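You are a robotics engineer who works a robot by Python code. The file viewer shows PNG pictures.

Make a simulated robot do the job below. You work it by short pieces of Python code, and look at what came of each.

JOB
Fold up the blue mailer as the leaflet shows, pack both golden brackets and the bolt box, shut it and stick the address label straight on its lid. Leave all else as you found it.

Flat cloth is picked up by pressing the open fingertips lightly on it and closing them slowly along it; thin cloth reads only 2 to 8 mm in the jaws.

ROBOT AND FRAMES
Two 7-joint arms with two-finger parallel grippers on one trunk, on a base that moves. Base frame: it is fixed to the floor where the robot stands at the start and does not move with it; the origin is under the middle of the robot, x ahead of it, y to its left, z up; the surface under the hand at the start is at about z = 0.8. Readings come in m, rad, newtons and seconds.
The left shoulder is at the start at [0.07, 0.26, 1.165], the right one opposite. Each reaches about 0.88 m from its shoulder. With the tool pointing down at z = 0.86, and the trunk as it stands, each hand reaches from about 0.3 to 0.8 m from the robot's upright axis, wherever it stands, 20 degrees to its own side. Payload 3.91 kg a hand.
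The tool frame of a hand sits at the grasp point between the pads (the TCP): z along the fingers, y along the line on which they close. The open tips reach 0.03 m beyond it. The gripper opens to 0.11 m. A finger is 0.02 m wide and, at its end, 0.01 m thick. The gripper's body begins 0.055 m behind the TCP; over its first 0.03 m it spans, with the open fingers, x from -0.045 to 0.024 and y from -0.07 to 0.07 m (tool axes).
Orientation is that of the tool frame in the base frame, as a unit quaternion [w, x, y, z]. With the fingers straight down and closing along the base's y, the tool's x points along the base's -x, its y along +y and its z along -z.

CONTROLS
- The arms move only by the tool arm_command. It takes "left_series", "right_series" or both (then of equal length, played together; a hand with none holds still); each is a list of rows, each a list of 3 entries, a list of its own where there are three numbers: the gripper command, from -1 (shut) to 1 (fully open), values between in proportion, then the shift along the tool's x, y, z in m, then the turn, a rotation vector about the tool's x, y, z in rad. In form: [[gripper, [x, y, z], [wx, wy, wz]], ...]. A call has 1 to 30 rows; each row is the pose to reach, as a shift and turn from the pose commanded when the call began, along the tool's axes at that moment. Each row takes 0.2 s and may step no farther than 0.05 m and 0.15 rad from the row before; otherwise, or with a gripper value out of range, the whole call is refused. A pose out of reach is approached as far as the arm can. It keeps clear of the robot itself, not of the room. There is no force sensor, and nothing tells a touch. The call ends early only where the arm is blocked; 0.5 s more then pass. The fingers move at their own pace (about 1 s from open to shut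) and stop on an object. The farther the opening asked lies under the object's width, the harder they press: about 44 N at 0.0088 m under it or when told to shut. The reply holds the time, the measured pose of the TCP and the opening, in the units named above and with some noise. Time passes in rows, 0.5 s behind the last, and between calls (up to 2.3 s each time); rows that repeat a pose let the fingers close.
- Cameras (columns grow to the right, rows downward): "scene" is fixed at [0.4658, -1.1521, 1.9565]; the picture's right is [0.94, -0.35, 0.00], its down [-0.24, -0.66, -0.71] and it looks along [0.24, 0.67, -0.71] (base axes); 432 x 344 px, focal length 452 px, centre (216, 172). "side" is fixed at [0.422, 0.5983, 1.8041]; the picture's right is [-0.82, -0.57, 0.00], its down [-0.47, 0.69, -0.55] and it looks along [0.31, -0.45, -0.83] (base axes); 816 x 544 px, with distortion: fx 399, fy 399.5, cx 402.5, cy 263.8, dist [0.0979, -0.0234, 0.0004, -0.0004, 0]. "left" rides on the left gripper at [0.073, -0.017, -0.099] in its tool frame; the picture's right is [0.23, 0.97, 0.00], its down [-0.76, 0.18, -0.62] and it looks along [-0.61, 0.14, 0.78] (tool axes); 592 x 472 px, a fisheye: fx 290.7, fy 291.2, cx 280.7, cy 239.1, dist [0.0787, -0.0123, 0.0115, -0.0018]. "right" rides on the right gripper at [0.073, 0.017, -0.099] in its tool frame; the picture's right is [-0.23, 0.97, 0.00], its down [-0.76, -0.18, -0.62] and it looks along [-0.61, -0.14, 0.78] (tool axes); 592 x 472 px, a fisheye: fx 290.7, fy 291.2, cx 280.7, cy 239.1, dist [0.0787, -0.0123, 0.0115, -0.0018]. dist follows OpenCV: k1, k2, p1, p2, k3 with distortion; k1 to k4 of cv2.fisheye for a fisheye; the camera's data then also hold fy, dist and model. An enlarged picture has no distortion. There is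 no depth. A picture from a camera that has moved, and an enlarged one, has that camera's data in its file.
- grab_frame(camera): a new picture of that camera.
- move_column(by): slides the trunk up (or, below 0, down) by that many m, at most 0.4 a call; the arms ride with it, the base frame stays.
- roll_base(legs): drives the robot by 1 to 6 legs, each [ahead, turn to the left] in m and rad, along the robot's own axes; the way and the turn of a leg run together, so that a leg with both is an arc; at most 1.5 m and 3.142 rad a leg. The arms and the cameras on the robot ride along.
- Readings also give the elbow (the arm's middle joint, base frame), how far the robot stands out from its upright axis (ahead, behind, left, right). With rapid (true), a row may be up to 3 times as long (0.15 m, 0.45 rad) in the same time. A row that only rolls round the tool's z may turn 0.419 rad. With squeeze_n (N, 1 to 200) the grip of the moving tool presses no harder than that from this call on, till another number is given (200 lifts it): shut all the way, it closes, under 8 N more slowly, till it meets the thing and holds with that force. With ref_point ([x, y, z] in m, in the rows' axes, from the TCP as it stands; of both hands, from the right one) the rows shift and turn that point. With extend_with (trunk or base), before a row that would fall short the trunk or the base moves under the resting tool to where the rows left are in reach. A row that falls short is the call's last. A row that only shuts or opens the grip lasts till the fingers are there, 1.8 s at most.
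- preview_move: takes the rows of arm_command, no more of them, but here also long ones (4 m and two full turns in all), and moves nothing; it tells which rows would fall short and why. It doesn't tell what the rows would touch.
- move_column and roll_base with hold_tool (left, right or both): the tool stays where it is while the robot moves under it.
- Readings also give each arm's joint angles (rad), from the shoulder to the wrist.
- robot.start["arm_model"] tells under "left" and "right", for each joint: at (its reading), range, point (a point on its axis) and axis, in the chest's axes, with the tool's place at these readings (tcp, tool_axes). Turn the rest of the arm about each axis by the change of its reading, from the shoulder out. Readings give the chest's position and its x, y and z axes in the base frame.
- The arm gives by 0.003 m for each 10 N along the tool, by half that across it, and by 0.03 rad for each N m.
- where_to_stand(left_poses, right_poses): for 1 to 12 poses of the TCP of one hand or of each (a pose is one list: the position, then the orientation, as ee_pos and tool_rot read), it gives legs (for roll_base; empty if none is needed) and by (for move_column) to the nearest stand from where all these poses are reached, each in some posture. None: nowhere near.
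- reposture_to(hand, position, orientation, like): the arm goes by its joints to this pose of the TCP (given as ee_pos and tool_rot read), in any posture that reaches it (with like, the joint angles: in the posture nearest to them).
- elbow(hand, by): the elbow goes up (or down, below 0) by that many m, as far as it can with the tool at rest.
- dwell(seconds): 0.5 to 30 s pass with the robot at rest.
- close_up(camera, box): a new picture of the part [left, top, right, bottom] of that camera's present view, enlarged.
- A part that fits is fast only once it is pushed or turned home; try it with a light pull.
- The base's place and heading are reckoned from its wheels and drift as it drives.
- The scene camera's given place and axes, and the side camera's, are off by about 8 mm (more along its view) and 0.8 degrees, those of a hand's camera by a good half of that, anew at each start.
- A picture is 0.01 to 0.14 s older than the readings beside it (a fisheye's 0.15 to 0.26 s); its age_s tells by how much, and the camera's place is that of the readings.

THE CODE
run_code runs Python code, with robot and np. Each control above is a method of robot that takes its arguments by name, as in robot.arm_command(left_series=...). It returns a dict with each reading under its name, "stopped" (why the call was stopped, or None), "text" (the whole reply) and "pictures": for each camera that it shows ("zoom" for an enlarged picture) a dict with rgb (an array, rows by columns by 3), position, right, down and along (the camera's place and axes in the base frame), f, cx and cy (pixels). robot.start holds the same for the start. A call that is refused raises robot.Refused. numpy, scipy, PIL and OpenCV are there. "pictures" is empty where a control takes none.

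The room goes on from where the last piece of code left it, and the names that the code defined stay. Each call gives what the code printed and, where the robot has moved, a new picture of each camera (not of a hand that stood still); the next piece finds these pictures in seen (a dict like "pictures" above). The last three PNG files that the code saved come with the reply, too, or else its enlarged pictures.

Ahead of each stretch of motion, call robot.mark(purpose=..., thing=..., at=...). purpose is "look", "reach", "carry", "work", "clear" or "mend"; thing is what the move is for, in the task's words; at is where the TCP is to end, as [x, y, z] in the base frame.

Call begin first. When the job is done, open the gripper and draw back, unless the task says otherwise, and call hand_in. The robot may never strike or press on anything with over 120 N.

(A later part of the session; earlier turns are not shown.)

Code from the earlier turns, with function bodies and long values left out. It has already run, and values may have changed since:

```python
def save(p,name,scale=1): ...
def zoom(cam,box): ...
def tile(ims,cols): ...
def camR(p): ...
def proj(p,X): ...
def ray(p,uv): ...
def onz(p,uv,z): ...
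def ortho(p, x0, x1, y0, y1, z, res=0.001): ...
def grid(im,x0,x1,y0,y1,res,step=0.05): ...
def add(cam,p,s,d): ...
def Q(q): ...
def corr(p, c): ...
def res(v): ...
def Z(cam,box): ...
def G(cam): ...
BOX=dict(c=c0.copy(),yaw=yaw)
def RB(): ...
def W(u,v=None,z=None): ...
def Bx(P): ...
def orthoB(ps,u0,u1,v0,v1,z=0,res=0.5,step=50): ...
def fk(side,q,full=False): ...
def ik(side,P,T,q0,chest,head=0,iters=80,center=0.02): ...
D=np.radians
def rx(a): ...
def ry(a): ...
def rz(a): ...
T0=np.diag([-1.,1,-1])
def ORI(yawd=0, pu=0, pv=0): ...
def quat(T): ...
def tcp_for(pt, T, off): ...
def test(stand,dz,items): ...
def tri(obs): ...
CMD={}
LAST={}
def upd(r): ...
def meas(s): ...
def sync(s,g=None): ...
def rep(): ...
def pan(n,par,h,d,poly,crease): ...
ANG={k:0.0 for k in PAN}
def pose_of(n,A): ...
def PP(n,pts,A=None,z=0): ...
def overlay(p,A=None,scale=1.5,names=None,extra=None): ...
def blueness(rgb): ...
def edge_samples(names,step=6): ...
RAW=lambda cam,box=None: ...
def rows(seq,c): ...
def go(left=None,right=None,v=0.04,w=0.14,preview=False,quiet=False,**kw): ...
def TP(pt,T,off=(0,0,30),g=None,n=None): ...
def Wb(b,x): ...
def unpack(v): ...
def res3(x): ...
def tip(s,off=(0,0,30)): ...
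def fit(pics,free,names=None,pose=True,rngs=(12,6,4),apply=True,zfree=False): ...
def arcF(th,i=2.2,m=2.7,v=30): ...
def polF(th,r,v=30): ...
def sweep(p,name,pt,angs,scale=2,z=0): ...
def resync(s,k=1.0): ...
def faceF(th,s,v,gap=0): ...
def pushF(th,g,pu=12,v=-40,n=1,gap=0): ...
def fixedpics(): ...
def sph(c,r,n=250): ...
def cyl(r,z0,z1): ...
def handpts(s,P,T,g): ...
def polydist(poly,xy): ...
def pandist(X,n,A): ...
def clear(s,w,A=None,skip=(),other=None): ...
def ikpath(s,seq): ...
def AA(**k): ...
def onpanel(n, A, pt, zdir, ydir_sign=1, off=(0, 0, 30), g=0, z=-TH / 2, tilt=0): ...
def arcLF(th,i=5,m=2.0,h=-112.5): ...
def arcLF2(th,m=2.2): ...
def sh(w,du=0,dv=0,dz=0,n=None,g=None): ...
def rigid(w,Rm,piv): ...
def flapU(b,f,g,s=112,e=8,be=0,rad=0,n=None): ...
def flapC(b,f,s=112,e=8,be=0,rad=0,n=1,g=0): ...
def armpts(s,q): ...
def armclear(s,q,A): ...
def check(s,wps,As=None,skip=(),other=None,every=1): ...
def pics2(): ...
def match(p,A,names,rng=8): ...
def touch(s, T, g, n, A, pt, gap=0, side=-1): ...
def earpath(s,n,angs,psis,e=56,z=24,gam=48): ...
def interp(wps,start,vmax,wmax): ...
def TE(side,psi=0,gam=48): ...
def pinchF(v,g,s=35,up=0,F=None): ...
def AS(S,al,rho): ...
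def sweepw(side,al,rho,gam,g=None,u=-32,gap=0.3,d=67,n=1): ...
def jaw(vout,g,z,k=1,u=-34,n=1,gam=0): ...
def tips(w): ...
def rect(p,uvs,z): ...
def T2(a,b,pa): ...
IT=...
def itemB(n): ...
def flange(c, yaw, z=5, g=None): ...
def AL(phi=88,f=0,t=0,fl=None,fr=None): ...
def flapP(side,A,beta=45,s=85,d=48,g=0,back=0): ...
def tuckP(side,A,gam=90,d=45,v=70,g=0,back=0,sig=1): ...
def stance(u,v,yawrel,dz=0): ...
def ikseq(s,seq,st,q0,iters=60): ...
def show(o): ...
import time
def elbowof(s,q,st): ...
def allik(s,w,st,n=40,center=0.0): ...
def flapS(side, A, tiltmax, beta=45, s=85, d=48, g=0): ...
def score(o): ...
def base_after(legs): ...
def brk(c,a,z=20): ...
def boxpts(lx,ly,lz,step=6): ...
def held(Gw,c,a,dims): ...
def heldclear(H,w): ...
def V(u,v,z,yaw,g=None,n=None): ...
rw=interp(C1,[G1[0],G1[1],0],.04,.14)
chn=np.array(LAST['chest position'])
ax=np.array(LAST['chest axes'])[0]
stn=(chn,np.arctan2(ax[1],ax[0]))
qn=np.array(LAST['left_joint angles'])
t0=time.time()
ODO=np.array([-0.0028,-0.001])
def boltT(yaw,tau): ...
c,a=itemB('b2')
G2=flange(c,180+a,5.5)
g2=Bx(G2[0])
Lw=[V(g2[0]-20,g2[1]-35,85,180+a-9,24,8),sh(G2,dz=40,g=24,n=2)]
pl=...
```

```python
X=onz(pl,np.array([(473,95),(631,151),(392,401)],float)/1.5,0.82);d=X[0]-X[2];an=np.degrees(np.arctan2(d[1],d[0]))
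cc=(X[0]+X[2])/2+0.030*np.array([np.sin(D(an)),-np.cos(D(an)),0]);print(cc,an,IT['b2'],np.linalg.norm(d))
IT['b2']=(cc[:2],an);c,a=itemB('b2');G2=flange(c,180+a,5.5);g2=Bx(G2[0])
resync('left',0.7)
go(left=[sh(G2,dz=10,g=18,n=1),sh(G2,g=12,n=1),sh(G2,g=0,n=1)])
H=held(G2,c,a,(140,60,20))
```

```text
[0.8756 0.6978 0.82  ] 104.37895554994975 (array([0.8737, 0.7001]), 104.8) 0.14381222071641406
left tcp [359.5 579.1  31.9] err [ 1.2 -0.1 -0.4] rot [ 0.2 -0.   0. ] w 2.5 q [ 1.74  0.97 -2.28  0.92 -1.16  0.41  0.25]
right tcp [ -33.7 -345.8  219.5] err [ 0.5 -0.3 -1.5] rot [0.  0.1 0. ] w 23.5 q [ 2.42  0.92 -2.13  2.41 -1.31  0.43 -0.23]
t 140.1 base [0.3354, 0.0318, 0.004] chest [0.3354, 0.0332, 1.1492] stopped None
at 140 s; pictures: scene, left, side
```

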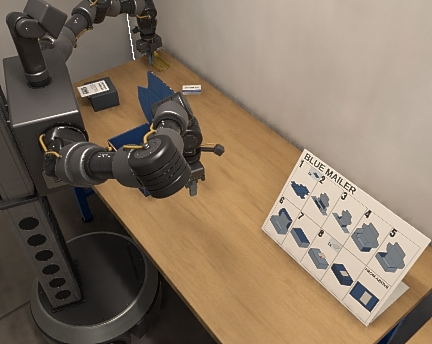

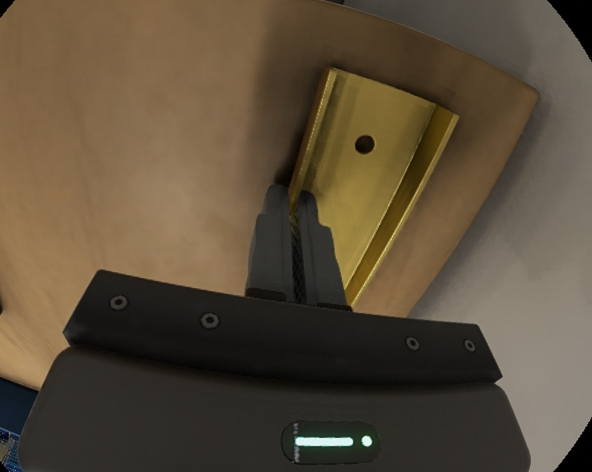

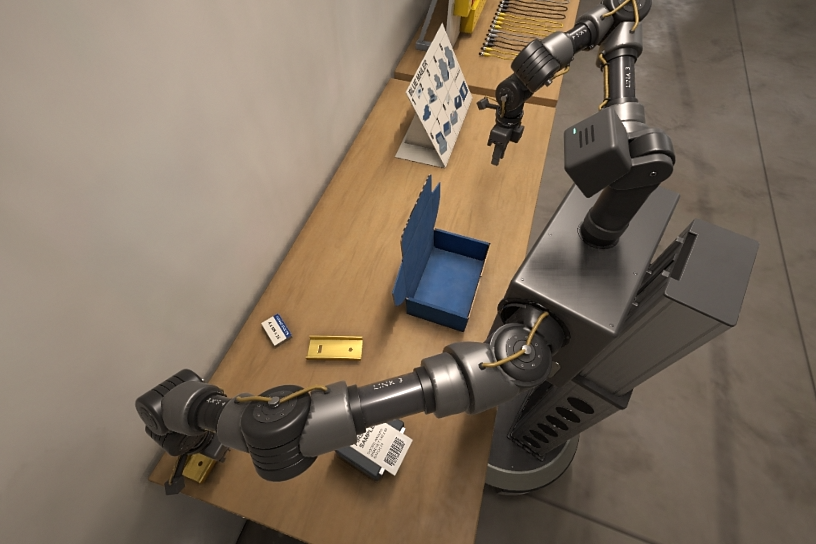

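```python
robot.mark(purpose='carry',thing='far golden bracket into the blue mailer',at=[float(x) for x in V(14,-30,5.3,270)[0]])
Lw=[V(g2[0]-3,g2[1]-5,35,270,0,1),V(g2[0]-22,g2[1]-38,75,270,0,2),V(270,430,112,270,0,3),V(185,300,116,270,0,4)]
LEG2=[[-0.13,0]];fw,bw,st2=base_after(LEG2)
for k in(0,0.5,1):
    f_,_,_=base_after([[-0.13*k,0]]);print(heldclear(H,f_(Lw[-1])),clear('left',f_(Lw[-1])),Bx(f_(Lw[-1])[0]).round(0))
if go(left=Lw,preview=True):
    go(left=Lw)
    pl=G('left');Pm,Tm=meas('left')
    crn=[Pm+Tm@((x-G2[0])@G2[1]) for x in brk(c,a)]
    save(overlay(pl,extra=crn,names=['base']),'a.png')
    r=robot.roll_base(legs=LEG2);upd(r);sync('left');sync('right');rep()
```

```text
('F', 45.0, np.float64(110.5)) {'body': ('base', 45.0), 'fing': ('base', 45.0)} [185. 300. 146.]
('disp', 38.4, np.float64(110.5)) {'body': ('base', 45.0), 'fing': ('base', 45.0)} [122. 316. 146.]
('disp', 33.2, np.float64(110.5)) {'body': ('base', 45.0), 'fing': ('base', 45.0)} [ 59. 333. 146.]
10 rows: every row is in reach
left tcp [186.  299.4 145.2] err [ 1.  -0.6 -0.8] rot [0. 0. 0.] w 2.5 q [ 2.11  0.89 -2.1   2.24 -1.29  0.2   1.54]
right tcp [ -33.6 -346.1  219.4] err [ 0.7 -0.6 -1.6] rot [0.  0.1 0. ] w 23.5 q [ 2.41  0.92 -2.14  2.41 -1.31  0.41 -0.22]
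t 142.6 base [0.3354, 0.0318, 0.004] chest [0.3361, 0.0336, 1.1526] stopped None
left tcp [ 59.9 334.4 145.6] err [0. 0. 0.] rot [0. 0. 0.] w 2.5 q [ 2.11  0.89 -2.1   2.24 -1.29  0.2   1.54]
right tcp [-157.9 -312.   219.6] err [0. 0. 0.] rot [0. 0. 0.] w 23.5 q [ 2.41  0.92 -2.14  2.41 -1.31  0.41 -0.22]
t 144.6 base [0.2082, 0.032, 0.0] chest [0.2065, 0.0346, 1.1531] stopped None
at 145 s; pictures: scene, right, left, side, a.png
```

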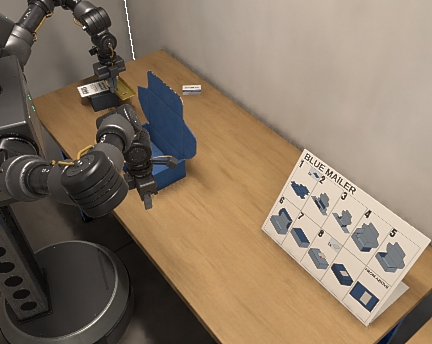

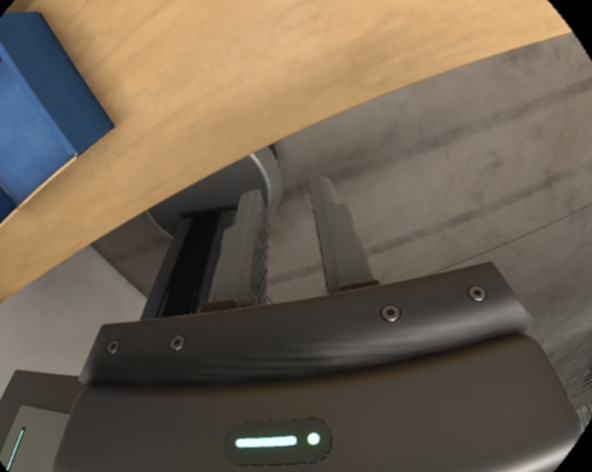

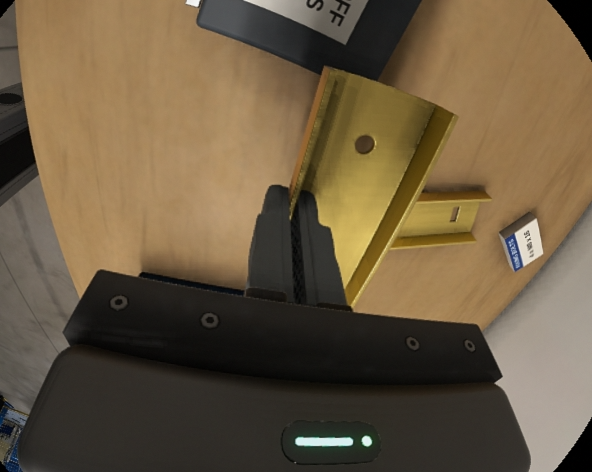

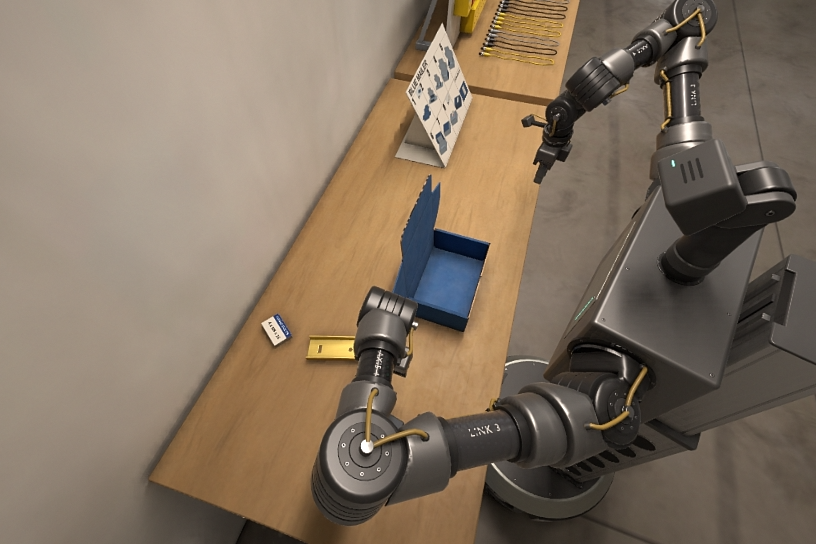

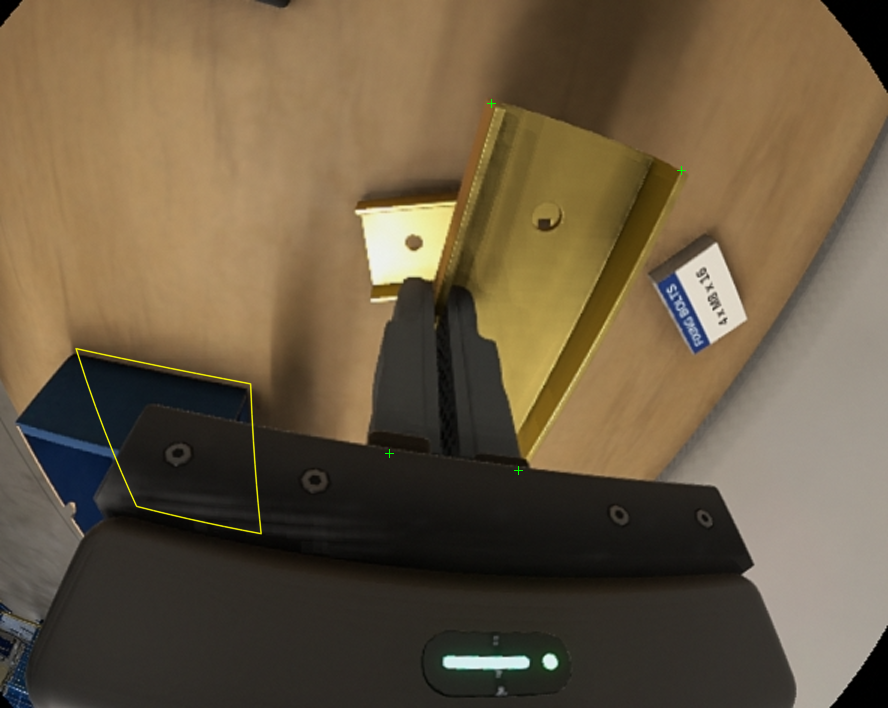

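```python
prr=G('right');prz=Z('right',[0,5,220,245])
fit([prr,prz],[],names=['base','F','OR','MR'],rngs=(8,5,3),apply=False)
save(overlay(prz),'a.png')
C2=[V(20,290,116,270,0,2),V(0,215,116,270,0,2),V(-2,125,116,270,0,2),V(4,15,112,270,0,3),V(10,-26,82,270,0,2),V(13,-30,35,270,0,2),V(13,-30,12,270,0,1),V(13,-30,5.3,270,0,1)]
rw=interp(C2,CMD['left'],.04,.14);I=ikpath('left',rw)
for w,(q,e,m) in zip(rw,I): print(Bx(w[0]).round(0),clear('left',w,other=CMD['right']),heldclear(H,w),armclear('left',q,ANG),round(e*1000),round(m,2))
go(left=C2,preview=True)
```

```text
shift uv [ 4.9 -3.5  0. ] yaw 0.32 {} n [21, 25] rms 0.37
[ 40. 312. 146.] {'body': ('base', 45.0), 'fing': ('base', 45.0), 'other': 541.1} ('disp', 33.7, np.float64(110.2)) ('base', 45.0) 0 0.18
[ 20. 290. 146.] {'body': ('base', 45.0), 'fing': ('base', 45.0), 'other': 514.3} ('LFL', 38.0, np.float64(110.5)) ('base', 45.0) 0 0.13
[ 10. 252. 146.] {'body': ('base', 45.0), 'fing': ('base', 45.0), 'other': 475.5} ('LFL', 20.0, np.float64(110.5)) ('base', 45.0) 0 0.12
[  0. 215. 146.] {'body': ('LFL', 36.5), 'fing': ('base', 45.0), 'other': 436.7} ('LFL', 27.5, np.float64(110.5)) ('base', 45.0) 0 0.14
[ -1. 170. 146.] {'body': ('LFL', 37.5), 'fing': ('base', 45.0), 'other': 393.0} ('ML', 26.8, np.float64(110.5)) ('base', 45.0) 0 0.21
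[ -2. 125. 146.] {'body': ('LFL', 39.2), 'fing': ('ML', 32.3), 'other': 349.6} ('ML', 26.8, np.float64(110.5)) ('base', 45.0) 0 0.31
[  0.  88. 145.] {'body': ('lid', 37.6), 'fing': ('IL', 37.5), 'other': 315.3} ('ML', 25.5, np.float64(109.2)) ('base', 45.0) 0 0.33
[  2.  52. 143.] {'body': ('lid', 35.5), 'fing': ('base', 45.0), 'other': 281.7} ('ML', 24.1, np.float64(107.8)) ('base', 45.0) 0 0.33
[  4.  15. 142.] {'body': ('lid', 33.4), 'fing': ('base', 45.0), 'other': 248.9} ('lid', 23.9, np.float64(106.5)) ('T', 43.1) 0 0.33
[  7.  -6. 127.] {'body': ('lid', 29.1), 'fing': ('base', 45.0), 'other': 231.8} ('lid', 19.6, np.float64(91.5)) ('T', 39.1) 0 0.32
[ 10. -26. 112.] {'body': ('lid', 24.8), 'fing': ('base', 45.0), 'other': 215.1} ('B', 15.6, np.float64(76.5)) ('T', 35.6) 0 0.31
[ 11. -28.  89.] {'body': ('lid', 21.2), 'fing': ('base', 45.0), 'other': 214.1} ('B', 13.0, np.float64(53.0)) ('T', 33.4) 0 0.31
[ 13. -30.  65.] {'body': ('lid', 17.6), 'fing': ('base', 35.0), 'other': 213.9} ('B', 10.5, np.float64(29.5)) ('T', 31.3) 0 0.3
[ 13. -30.  42.] {'body': ('lid', 15.6), 'fing': ('base', 12.0), 'other': 216.4} ('B', 9.4, np.float64(6.5)) ('lid', 29.6) 0 0.29
[ 13. -30.  35.] {'body': ('lid', 15.0), 'fing': ('base', 5.3), 'other': 217.5} ('B', 9.1, np.float64(-0.2)) ('lid', 29.0) 0 0.29
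15 rows: every row is in reach
at 145 s; pictures: scene, side, a.png
```

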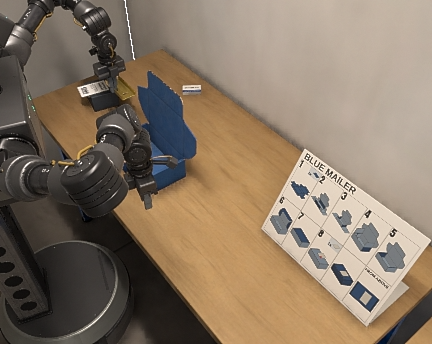

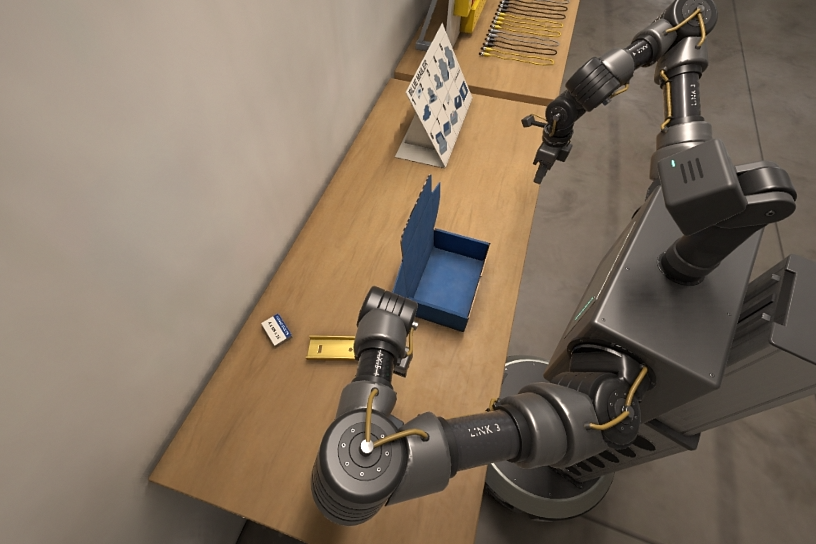

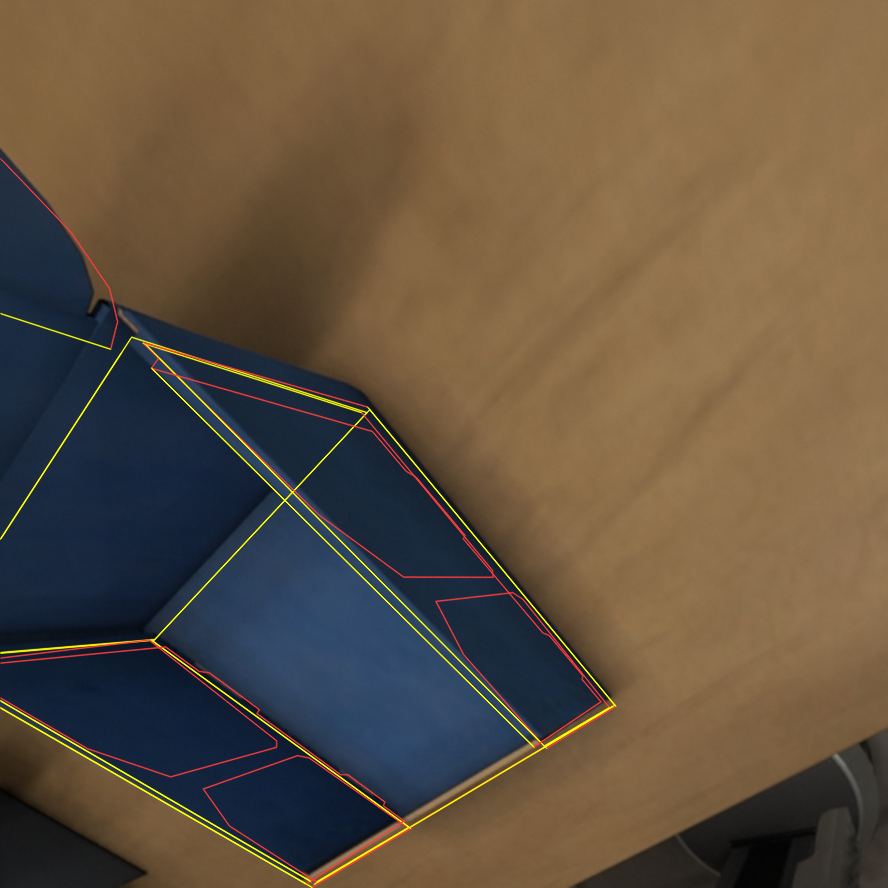

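```python
BOX['c']=W(3.5,-2,0)
C2=[V(18,290,116,270,0,2),V(-2,215,116,270,0,2),V(-3,125,116,270,0,2),V(4,15,112,270,0,3),V(10,-26,82,270,0,2),V(12,-30,40,270,0,2),V(12,-30,14,270,0,1)]
go(left=C2)
pl=G('left');save(overlay(pl),'a.png');save(overlay(Z('side',[380,190,520,340]),scale=1.3),'b.png')
```

```text
left tcp [ 12.7 -30.8  44.1] err [ 0.7 -0.8  0.1] rot [-0.1  0.1  0.1] w 2.5 q [ 1.77 -0.12 -2.03  1.61 -1.08  0.18  1.99]
right tcp [-161.3 -311.4  219.4] err [ 0.1 -1.4 -0.2] rot [0.  0.  0.1] w 23.5 q [ 2.4   0.92 -2.14  2.41 -1.31  0.41 -0.22]
t 147.8 base [0.2082, 0.032, 0.0] chest [0.2055, 0.0339, 1.1538] stopped None
at 148 s; pictures: scene, left, side, a.png, b.png
```

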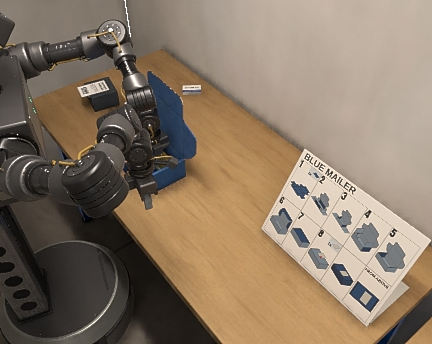

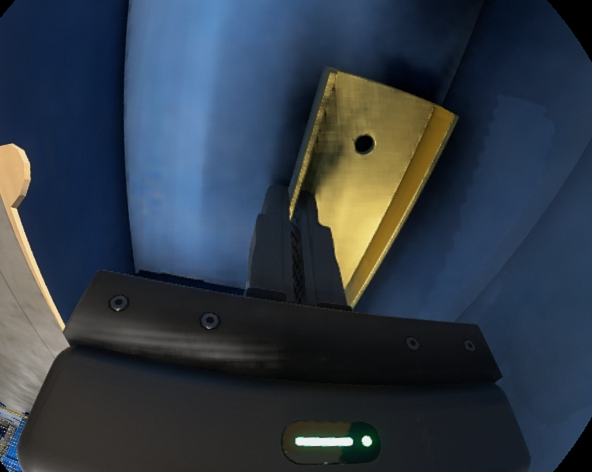

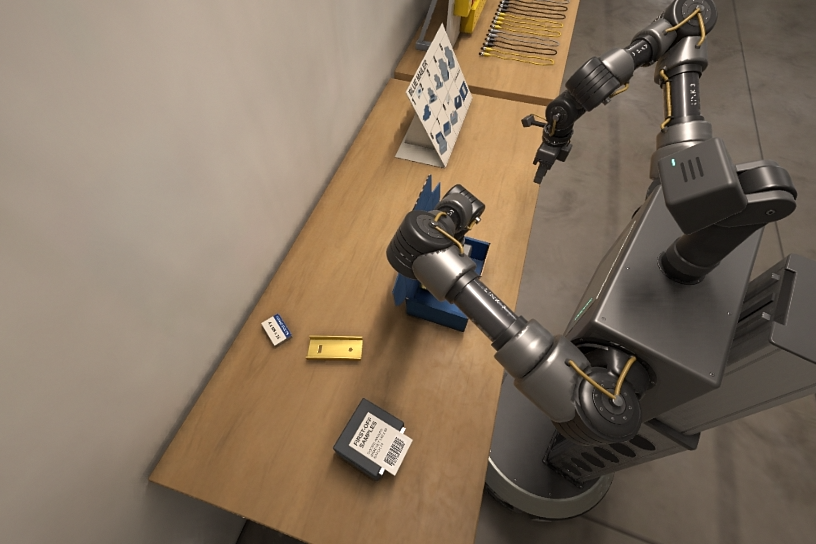

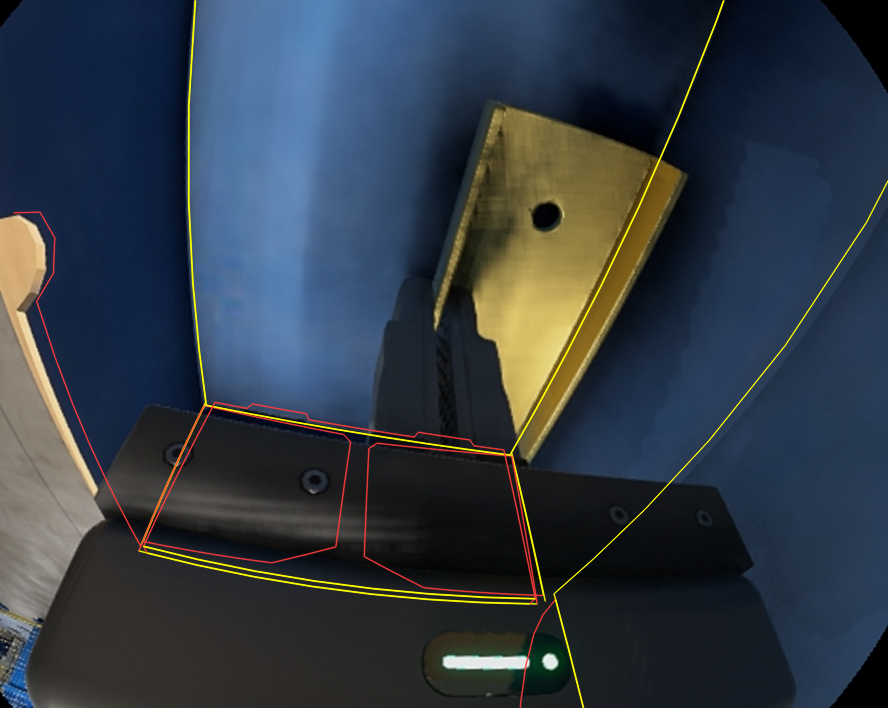

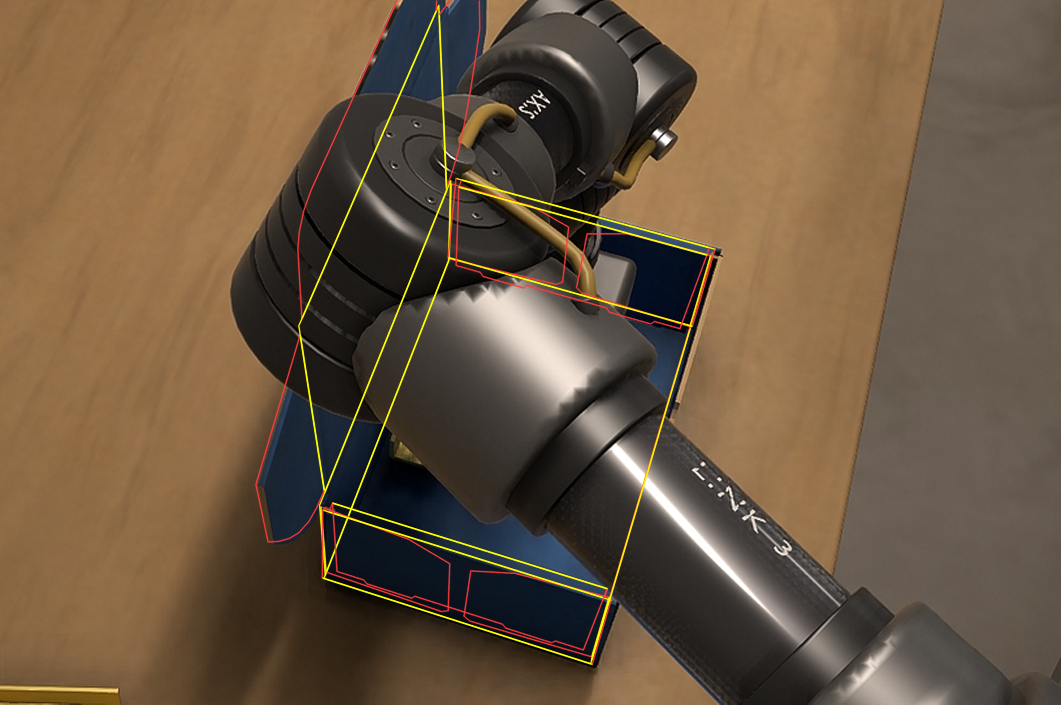

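```python
go(left=[V(13.5,-29.5,5.0,270,0,1),V(13.5,-29.5,5.0,270,16,1)],quiet=True)
IT['b1']=(np.array([0.7948,0.3744])+[0.0005,-0.0015],33.0)
c,a=itemB('b1');G1=flange(c,180+a,5.5);g1=Bx(G1[0])
robot.mark(purpose='reach',thing='second golden bracket',at=[float(x) for x in G1[0]])
Lw=[V(12,-29,40,270,18,1),V(8,-10,85,270,20,1),V(2,30,108,268,22,1),V(-2,125,112,258,24,2),V(-2,215,112,244,24,2),V(25,285,112,230,24,2),V(95,315,100,215,24,2),V(175,316,70,203,24,2),sh(G1,dz=36,g=24,n=1)]
rw=interp(Lw,CMD['left'],.04,.14);I=ikpath('left',rw);bad=False
for w,(q,e,m) in zip(rw,I):
    cl=clear('left',w);print(Bx(w[0]).round(0),cl,armclear('left',q,ANG),round(e*1000),round(m,2));bad|=cl['body'][1]<12 or cl['fing'][1]<12
if not bad and go(left=Lw,preview=True):
    go(left=Lw)
    pl=G('left');save(overlay(pl,extra=brk(c,a),names=['base']),'a.png')
```

```text
[ 12. -29.  70.] {'body': ('lid', 19.1), 'fing': ('base', 40.0)} ('T', 32.4) 0 0.3
[ 10. -19.  93.] {'body': ('lid', 23.0), 'fing': ('base', 45.0)} ('T', 35.1) 0 0.3
[  8. -10. 115.] {'body': ('lid', 27.0), 'fing': ('base', 45.0)} ('T', 37.7) 0 0.31
[  2.  30. 138.] {'body': ('lid', 34.2), 'fing': ('base', 45.0)} ('base', 45.0) 0 0.33
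[ -0.  77. 140.] {'body': ('lid', 34.7), 'fing': ('IL', 39.4)} ('base', 45.0) 0 0.33
[ -2. 125. 142.] {'body': ('LFL', 35.3), 'fing': ('ML', 28.3)} ('base', 45.0) 0 0.33
[ -2. 170. 142.] {'body': ('LFL', 33.7), 'fing': ('ML', 39.0)} ('base', 45.0) 0 0.23
[ -2. 215. 142.] {'body': ('LFL', 39.8), 'fing': ('base', 45.0)} ('base', 45.0) 0 0.15
[ 12. 250. 142.] {'body': ('LFL', 44.5), 'fing': ('base', 45.0)} ('base', 45.0) 0 0.15
[ 25. 285. 142.] {'body': ('base', 45.0), 'fing': ('base', 45.0)} ('base', 45.0) 0 0.17
[ 60. 300. 136.] {'body': ('base', 45.0), 'fing': ('base', 45.0)} ('base', 45.0) 0 0.19
[ 95. 315. 130.] {'body': ('base', 45.0), 'fing': ('base', 45.0)} ('base', 45.0) 0 0.18
[135. 315. 115.] {'body': ('base', 45.0), 'fing': ('base', 45.0)} ('base', 45.0) 0 0.19
[175. 316. 100.] {'body': ('base', 45.0), 'fing': ('base', 45.0)} ('base', 45.0) 0 0.2
[194. 315.  84.] {'body': ('base', 45.0), 'fing': ('base', 45.0)} ('base', 45.0) 0 0.21
[214. 314.  68.] {'body': ('base', 45.0), 'fing': ('table', 41.3)} ('base', 45.0) 0 0.22
16 rows: every row is in reach
left tcp [215.2 313.4  68.3] err [ 1.7 -1.1  0. ] rot [-0.1 -0.1  0.1] w 24.6 q [ 1.84  0.65 -2.18  1.49 -1.14  0.25 -0.17]
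right tcp [-161.8 -311.1  219.6] err [-0.4 -1.1  0. ] rot [0. 0. 0.] w 23.5 q [ 2.4   0.92 -2.14  2.41 -1.31  0.41 -0.22]
t 153.0 base [0.2082, 0.0321, 0.0] chest [0.2055, 0.0359, 1.1548] stopped None
at 153 s; pictures: scene, left, side, a.png
```

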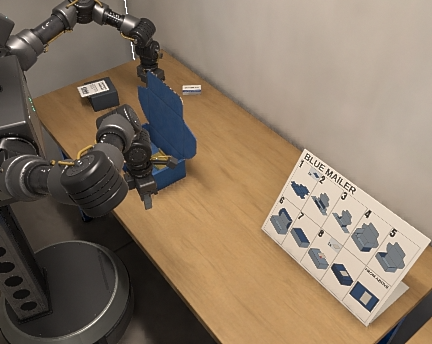

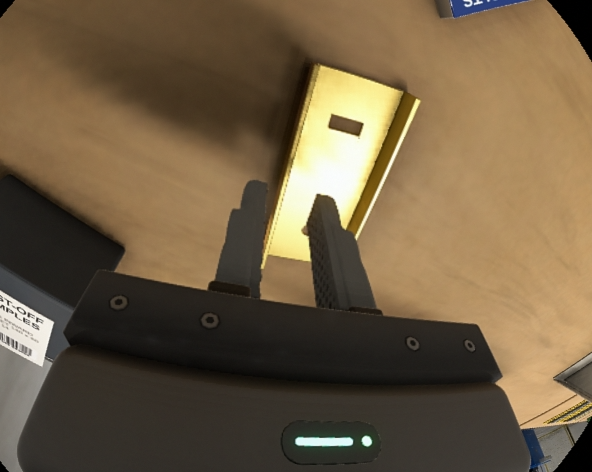

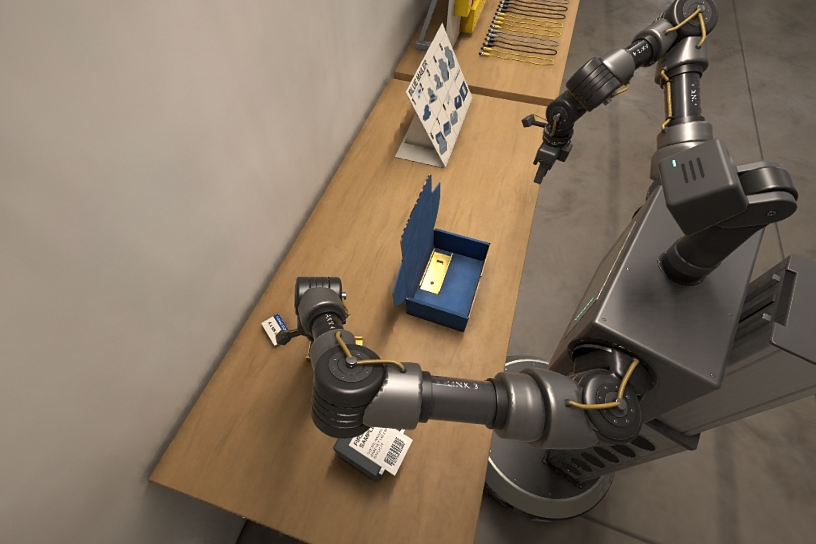

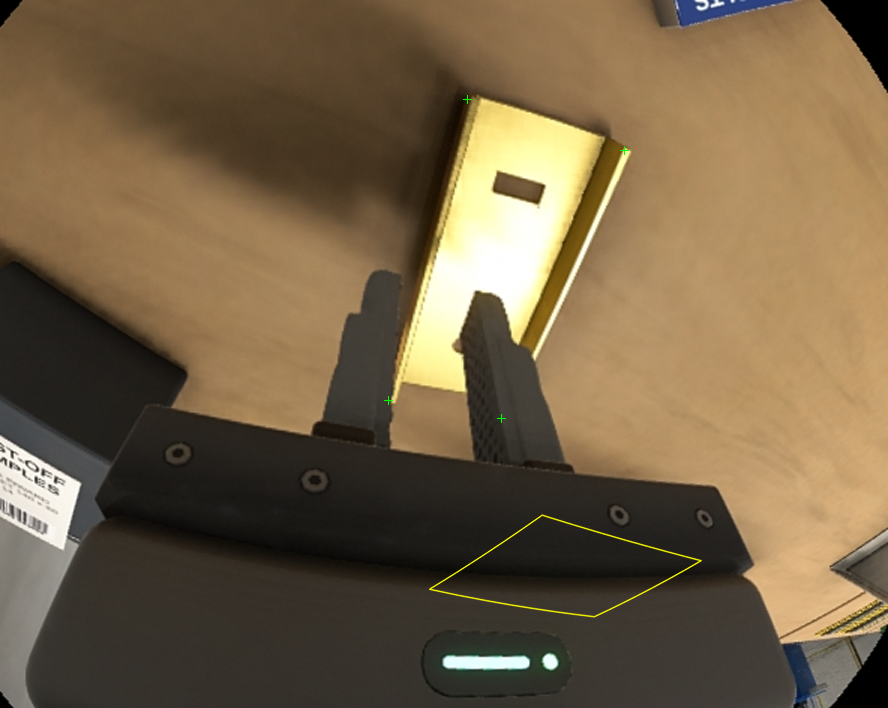

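```python
X=onz(pl,np.array([(472,95),(631,150),(391,403)],float)/1.5,0.82);d=X[0]-X[2];an=np.degrees(np.arctan2(d[1],d[0]))
cc=(X[0]+X[2])/2+0.030*np.array([np.sin(D(an)),-np.cos(D(an)),0]);print(cc,an,IT['b1'],np.linalg.norm(d))
IT['b1']=(cc[:2],(an+33)/2);c,a=itemB('b1');G1=flange(c,180+a,5.5);g1=Bx(G1[0])
resync('left',0.7);H=held(G1,c,a,(140,60,20))
C1=[V(g1[0]-4,g1[1],36,200,0,1),V(160,318,85,212,0,2),V(70,310,112,234,0,3),V(5,250,116,256,0,3),V(-25,150,116,270,0,3),V(-46,20,112,270,0,3),V(-52,-24,82,270,0,2),V(-53,-29.5,40,270,0,1),V(-53,-29.5,14,270,0,1),V(-53,-29.5,5.0,270,0,1)]
rw=interp(C1,[G1[0],G1[1],0],.04,.14);I=ikpath('left',rw);bad=False
for w,(q,e,m) in zip(rw,I):
    cl=clear('left',w,other=CMD['right']);hc=heldclear(H,w);print(Bx(w[0]).round(0),cl,hc,armclear('left',q,ANG),round(e*1000),round(m,2));bad|=cl['body'][1]<4 or hc[1]<10
GR=[sh(G1,dz=10,g=18,n=1),sh(G1,g=12,n=1),sh(G1,g=0,n=1)]
if not bad and go(left=GR+C1,preview=True):
    go(left=GR)
    if 0.001<LAST['left_gripper_width']<0.004:
        robot.mark(purpose='carry',thing='second golden bracket into the blue mailer',at=[float(x) for x in C1[-1][0]])
        go(left=C1[:-2])
        pl=G('left');save(overlay(pl),'a.png')
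```

```text
[0.7964 0.372  0.82  ] 33.248726178465226 (array([0.7953, 0.3729]), 33.0) 0.1430761170812072
[210. 313.  66.] {'body': ('base', 45.0), 'fing': ('table', 39.0), 'other': 609.3} ('F', 45.0, np.float64(30.5)) ('base', 45.0) 0 0.23
[185. 316.  91.] {'body': ('base', 45.0), 'fing': ('base', 45.0), 'other': 598.8} ('F', 45.0, np.float64(55.0)) ('base', 45.0) 0 0.2
[160. 318. 115.] {'body': ('base', 45.0), 'fing': ('base', 45.0), 'other': 589.2} ('F', 45.0, np.float64(79.5)) ('base', 45.0) 0 0.19
[130. 315. 124.] {'body': ('base', 45.0), 'fing': ('base', 45.0), 'other': 574.1} ('F', 45.0, np.float64(88.5)) ('base', 45.0) 0 0.19
[100. 313. 133.] {'body': ('base', 45.0), 'fing': ('base', 45.0), 'other': 559.9} ('LFL', 44.5, np.float64(97.5)) ('base', 45.0) 0 0.18
[ 70. 310. 142.] {'body': ('base', 45.0), 'fing': ('base', 45.0), 'other': 547.0} ('disp', 39.3, np.float64(106.5)) ('base', 45.0) 0 0.18
[ 48. 290. 143.] {'body': ('base', 45.0), 'fing': ('base', 45.0), 'other': 521.1} ('LFL', 31.0, np.float64(107.8)) ('base', 45.0) 0 0.2
[ 27. 270. 145.] {'body': ('LFL', 43.4), 'fing': ('base', 45.0), 'other': 495.8} ('LFL', 32.2, np.float64(109.2)) ('base', 45.0) 0 0.19
[  5. 250. 146.] {'body': ('base', 45.0), 'fing': ('base', 45.0), 'other': 470.7} ('LFL', 39.4, np.float64(110.5)) ('base', 45.0) 0 0.13
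[ -5. 217. 146.] {'body': ('LFL', 44.9), 'fing': ('base', 45.0), 'other': 436.0} ('ML', 29.3, np.float64(110.5)) ('base', 45.0) 0 0.14
[-15. 183. 146.] {'body': ('base', 45.0), 'fing': ('base', 45.0), 'other': 401.2} ('ML', 26.8, np.float64(110.5)) ('base', 45.0) 0 0.16
[-25. 150. 146.] {'body': ('base', 45.0), 'fing': ('ML', 35.1), 'other': 366.4} ('ML', 26.8, np.float64(110.5)) ('base', 45.0) 0 0.2
[-32. 107. 145.] {'body': ('base', 45.0), 'fing': ('IL', 31.1), 'other': 322.7} ('ML', 25.5, np.float64(109.2)) ('base', 45.0) 0 0.28
[-39.  63. 143.] {'body': ('base', 45.0), 'fing': ('F', 44.7), 'other': 279.0} ('ML', 24.1, np.float64(107.8)) ('base', 45.0) 0 0.35
[-46.  20. 142.] {'body': ('base', 45.0), 'fing': ('F', 39.0), 'other': 235.4} ('IL', 37.1, np.float64(106.5)) ('base', 45.0) 0 0.34
[-49.  -2. 127.] {'body': ('base', 45.0), 'fing': ('F', 26.6), 'other': 213.5} ('F', 31.8, np.float64(91.5)) ('base', 45.0) 0 0.34
[-52. -24. 112.] {'body': ('base', 45.0), 'fing': ('F', 18.6), 'other': 191.6} ('IR', 24.6, np.float64(76.5)) ('base', 45.0) 0 0.28
[-53. -29.  70.] {'body': ('F', 42.5), 'fing': ('F', 12.6), 'other': 186.6} ('IR', 19.1, np.float64(34.5)) ('base', 45.0) 0 0.25
[-53. -29.  44.] {'body': ('F', 16.6), 'fing': ('F', 11.6), 'other': 189.4} ('IR', 19.1, np.float64(8.5)) ('base', 45.0) 0 0.25
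[-53. -29.  35.] {'body': ('F', 7.7), 'fing': ('base', 5.0), 'other': 191.1} ('IR', 19.1, np.float64(-0.5)) ('base', 45.0) 0 0.25
23 rows: every row is in reach
left tcp [214.5 314.3  32.6] err [0.1 1.  0.3] rot [-0.1 -0.  -0. ] w 2.3 q [ 1.77  0.64 -2.18  1.46 -1.09  0.21 -0.17]
right tcp [-161.6 -311.1  219.6] err [-0.2 -1.1  0. ] rot [0. 0. 0.] w 23.5 q [ 2.4   0.92 -2.14  2.41 -1.31  0.41 -0.22]
t 154.3 base [0.2082, 0.0321, 0.0] chest [0.2057, 0.036, 1.1547] stopped None
left tcp [-51.  -30.6  68.7] err [ 2.  -1.1 -1.3] rot [-0.1  0.3  0.2] w 2.6 q [ 1.8  -0.15 -1.93  1.8  -1.14  0.14  2.2 ]
right tcp [-162.6 -311.3  219.3] err [-1.2 -1.3 -0.3] rot [-0.  -0.1  0.1] w 23.5 q [ 2.4   0.92 -2.14  2.41 -1.3   0.4  -0.22]
t 158.6 base [0.2082, 0.0321, 0.0] chest [0.2057, 0.0344, 1.1551] stopped None
at 159 s; pictures: scene, left, side, a.png
```

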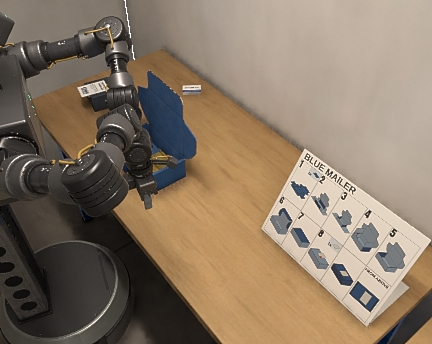

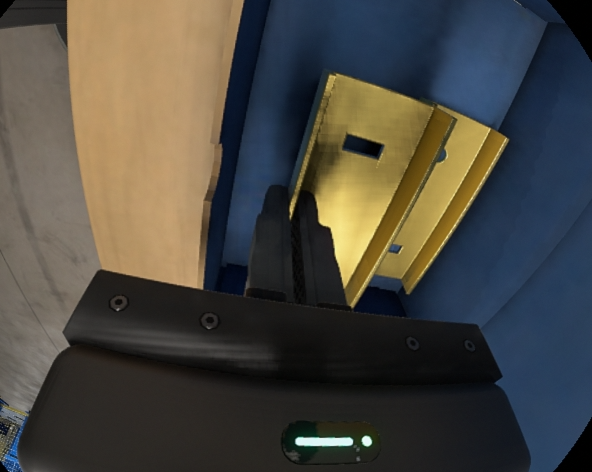

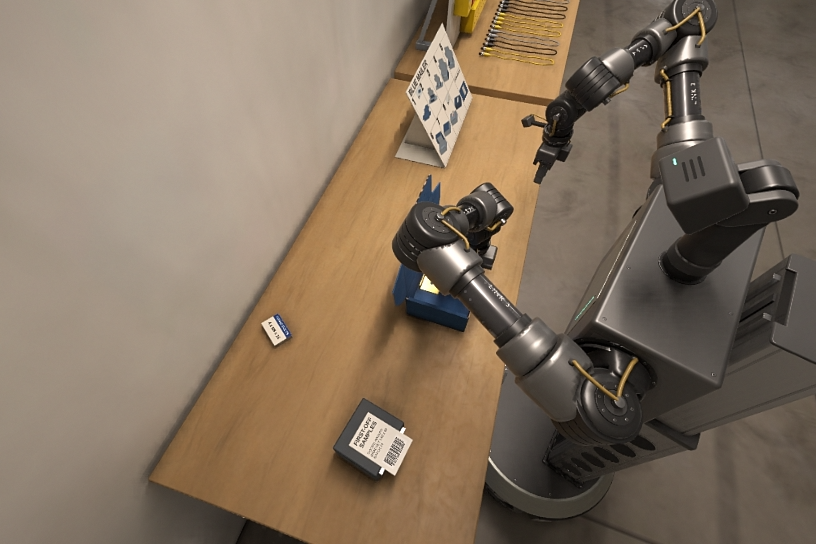

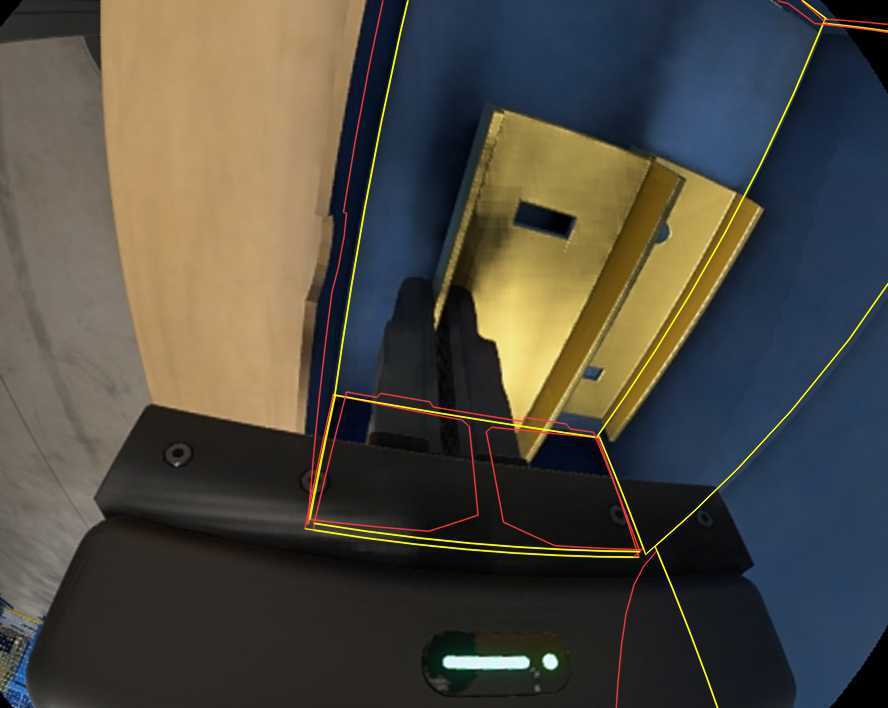

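```python
resync('left',0.8)
go(left=[V(-53,-29,14,270,0,1),V(-53,-29,5.0,270,0,1),V(-53,-29,5.0,270,13,1)],quiet=True)
IT['bolt']=(np.array([0.957,0.4212])+[0.0005,-0.002],-19.0)
c,a=itemB('bolt');G3=TP(c+[0,0,3],ORI(270+a));print(c,a)
LEG3=[[0.095,0]];fw,bw,st3=base_after(LEG3)
H3=bw(sh(G3,du=-10,dz=45,g=100));print(Bx(H3[0]))
robot.mark(purpose='reach',thing='bolt box',at=[float(x) for x in G3[0]])
Lw=[V(-52,-28,40,270,14,1),V(-48,-10,85,270,16,1),V(-40,30,108,269,20,1),V(-25,125,112,264,30,2),V(-8,215,112,256,42,2),V(25,285,112,250,54,2),V(105,316,105,244,68,2),H3+(5,)]
rw=interp(Lw,CMD['left'],.04,.14);I=ikpath('left',rw);bad=False
for w,(q,e,m) in zip(rw,I):
    cl=clear('left',w);print(Bx(w[0]).round(0),cl,armclear('left',q,ANG),round(e*1000),round(m,2));bad|=cl['body'][1]<12 or cl['fing'][1]<6
print(clear('right',fw(CMD['right'])),Bx(fw(CMD['right'])[0]))
if not bad and go(left=Lw,preview=True):
    go(left=Lw)
    r=robot.roll_base(legs=LEG3);upd(r);sync('left');sync('right');rep()
    def bolt(c,a,z=15): return [W(np.array(c)+rz(a)@np.array([x,y,0])+[0,0,z]) for x,y in((39.5,24.5),(39.5,-24.5),(-39.5,-24.5),(-39.5,24.5))]
    pl=G('left');save(overlay(pl,extra=bolt(c,a),names=['base']),'a.png')
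```

```text
[391.0609 290.5869  -3.2009] -33.84874783602202
[289.1127 314.4729  74.7991]
[-52. -28.  70.] {'body': ('F', 42.6), 'fing': ('F', 6.6)} ('base', 45.0) 0 0.26
[-48. -10. 115.] {'body': ('base', 45.0), 'fing': ('F', 15.1)} ('base', 45.0) 0 0.32
[-40.  30. 138.] {'body': ('base', 45.0), 'fing': ('F', 33.2)} ('base', 45.0) 0 0.34
[-33.  78. 140.] {'body': ('base', 45.0), 'fing': ('F', 37.8)} ('base', 45.0) 0 0.35
[-25. 125. 142.] {'body': ('base', 45.0), 'fing': ('ML', 28.3)} ('base', 45.0) 0 0.26
[-17. 170. 142.] {'body': ('base', 45.0), 'fing': ('ML', 40.3)} ('base', 45.0) 0 0.18
[ -8. 215. 142.] {'body': ('base', 45.0), 'fing': ('base', 45.0)} ('base', 45.0) 0 0.13
[  9. 250. 142.] {'body': ('LFL', 42.7), 'fing': ('base', 45.0)} ('base', 45.0) 0 0.14
[ 25. 285. 142.] {'body': ('base', 45.0), 'fing': ('base', 45.0)} ('base', 45.0) 0 0.17
[ 65. 300. 138.] {'body': ('base', 45.0), 'fing': ('base', 45.0)} ('base', 45.0) 0 0.19
[105. 316. 135.] {'body': ('base', 45.0), 'fing': ('base', 45.0)} ('base', 45.0) 0 0.18
[142. 316. 123.] {'body': ('base', 45.0), 'fing': ('base', 45.0)} ('base', 45.0) 0 0.19
[179. 315. 111.] {'body': ('base', 45.0), 'fing': ('base', 45.0)} ('base', 45.0) 0 0.2
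[215. 315.  99.] {'body': ('base', 45.0), 'fing': ('base', 45.0)} ('base', 45.0) 0 0.2
[252. 315.  87.] {'body': ('base', 45.0), 'fing': ('base', 45.0)} ('base', 45.0) 0 0.2
[289. 314.  75.] {'body': ('base', 45.0), 'fing': ('base', 45.0)} ('base', 45.0) 0 0.19
{'body': ('base', 45.0), 'fing': ('base', 45.0)} [ -69.4492 -333.8776  219.5991]
16 rows: every row is in reach
left tcp [286.4 317.5  75.9] err [-2.7  3.   1.1] rot [-0.3 -0.1  0. ] w 100.1 q [ 1.78  0.49 -2.22  1.04 -1.18  0.43  0.24]
right tcp [-162.7 -311.   219.7] err [-1.3 -1.   0.1] rot [-0.  -0.1  0.1] w 23.5 q [ 2.41  0.92 -2.14  2.41 -1.31  0.42 -0.22]
t 163.3 base [0.2082, 0.0321, 0.0] chest [0.2051, 0.035, 1.1523] stopped None
left tcp [378.  290.9  75.8] err [0. 0. 0.] rot [0. 0. 0.] w 100.1 q [ 1.78  0.49 -2.22  1.05 -1.18  0.43  0.25]
right tcp [ -68.9 -335.4  218.9] err [0. 0. 0.] rot [0. 0. 0.] w 23.5 q [ 2.41  0.92 -2.14  2.41 -1.31  0.42 -0.22]
t 164.8 base [0.3009, 0.041, 0.007] chest [0.3024, 0.0352, 1.1533] stopped None
at 165 s; pictures: scene, right, left, side, a.png
```

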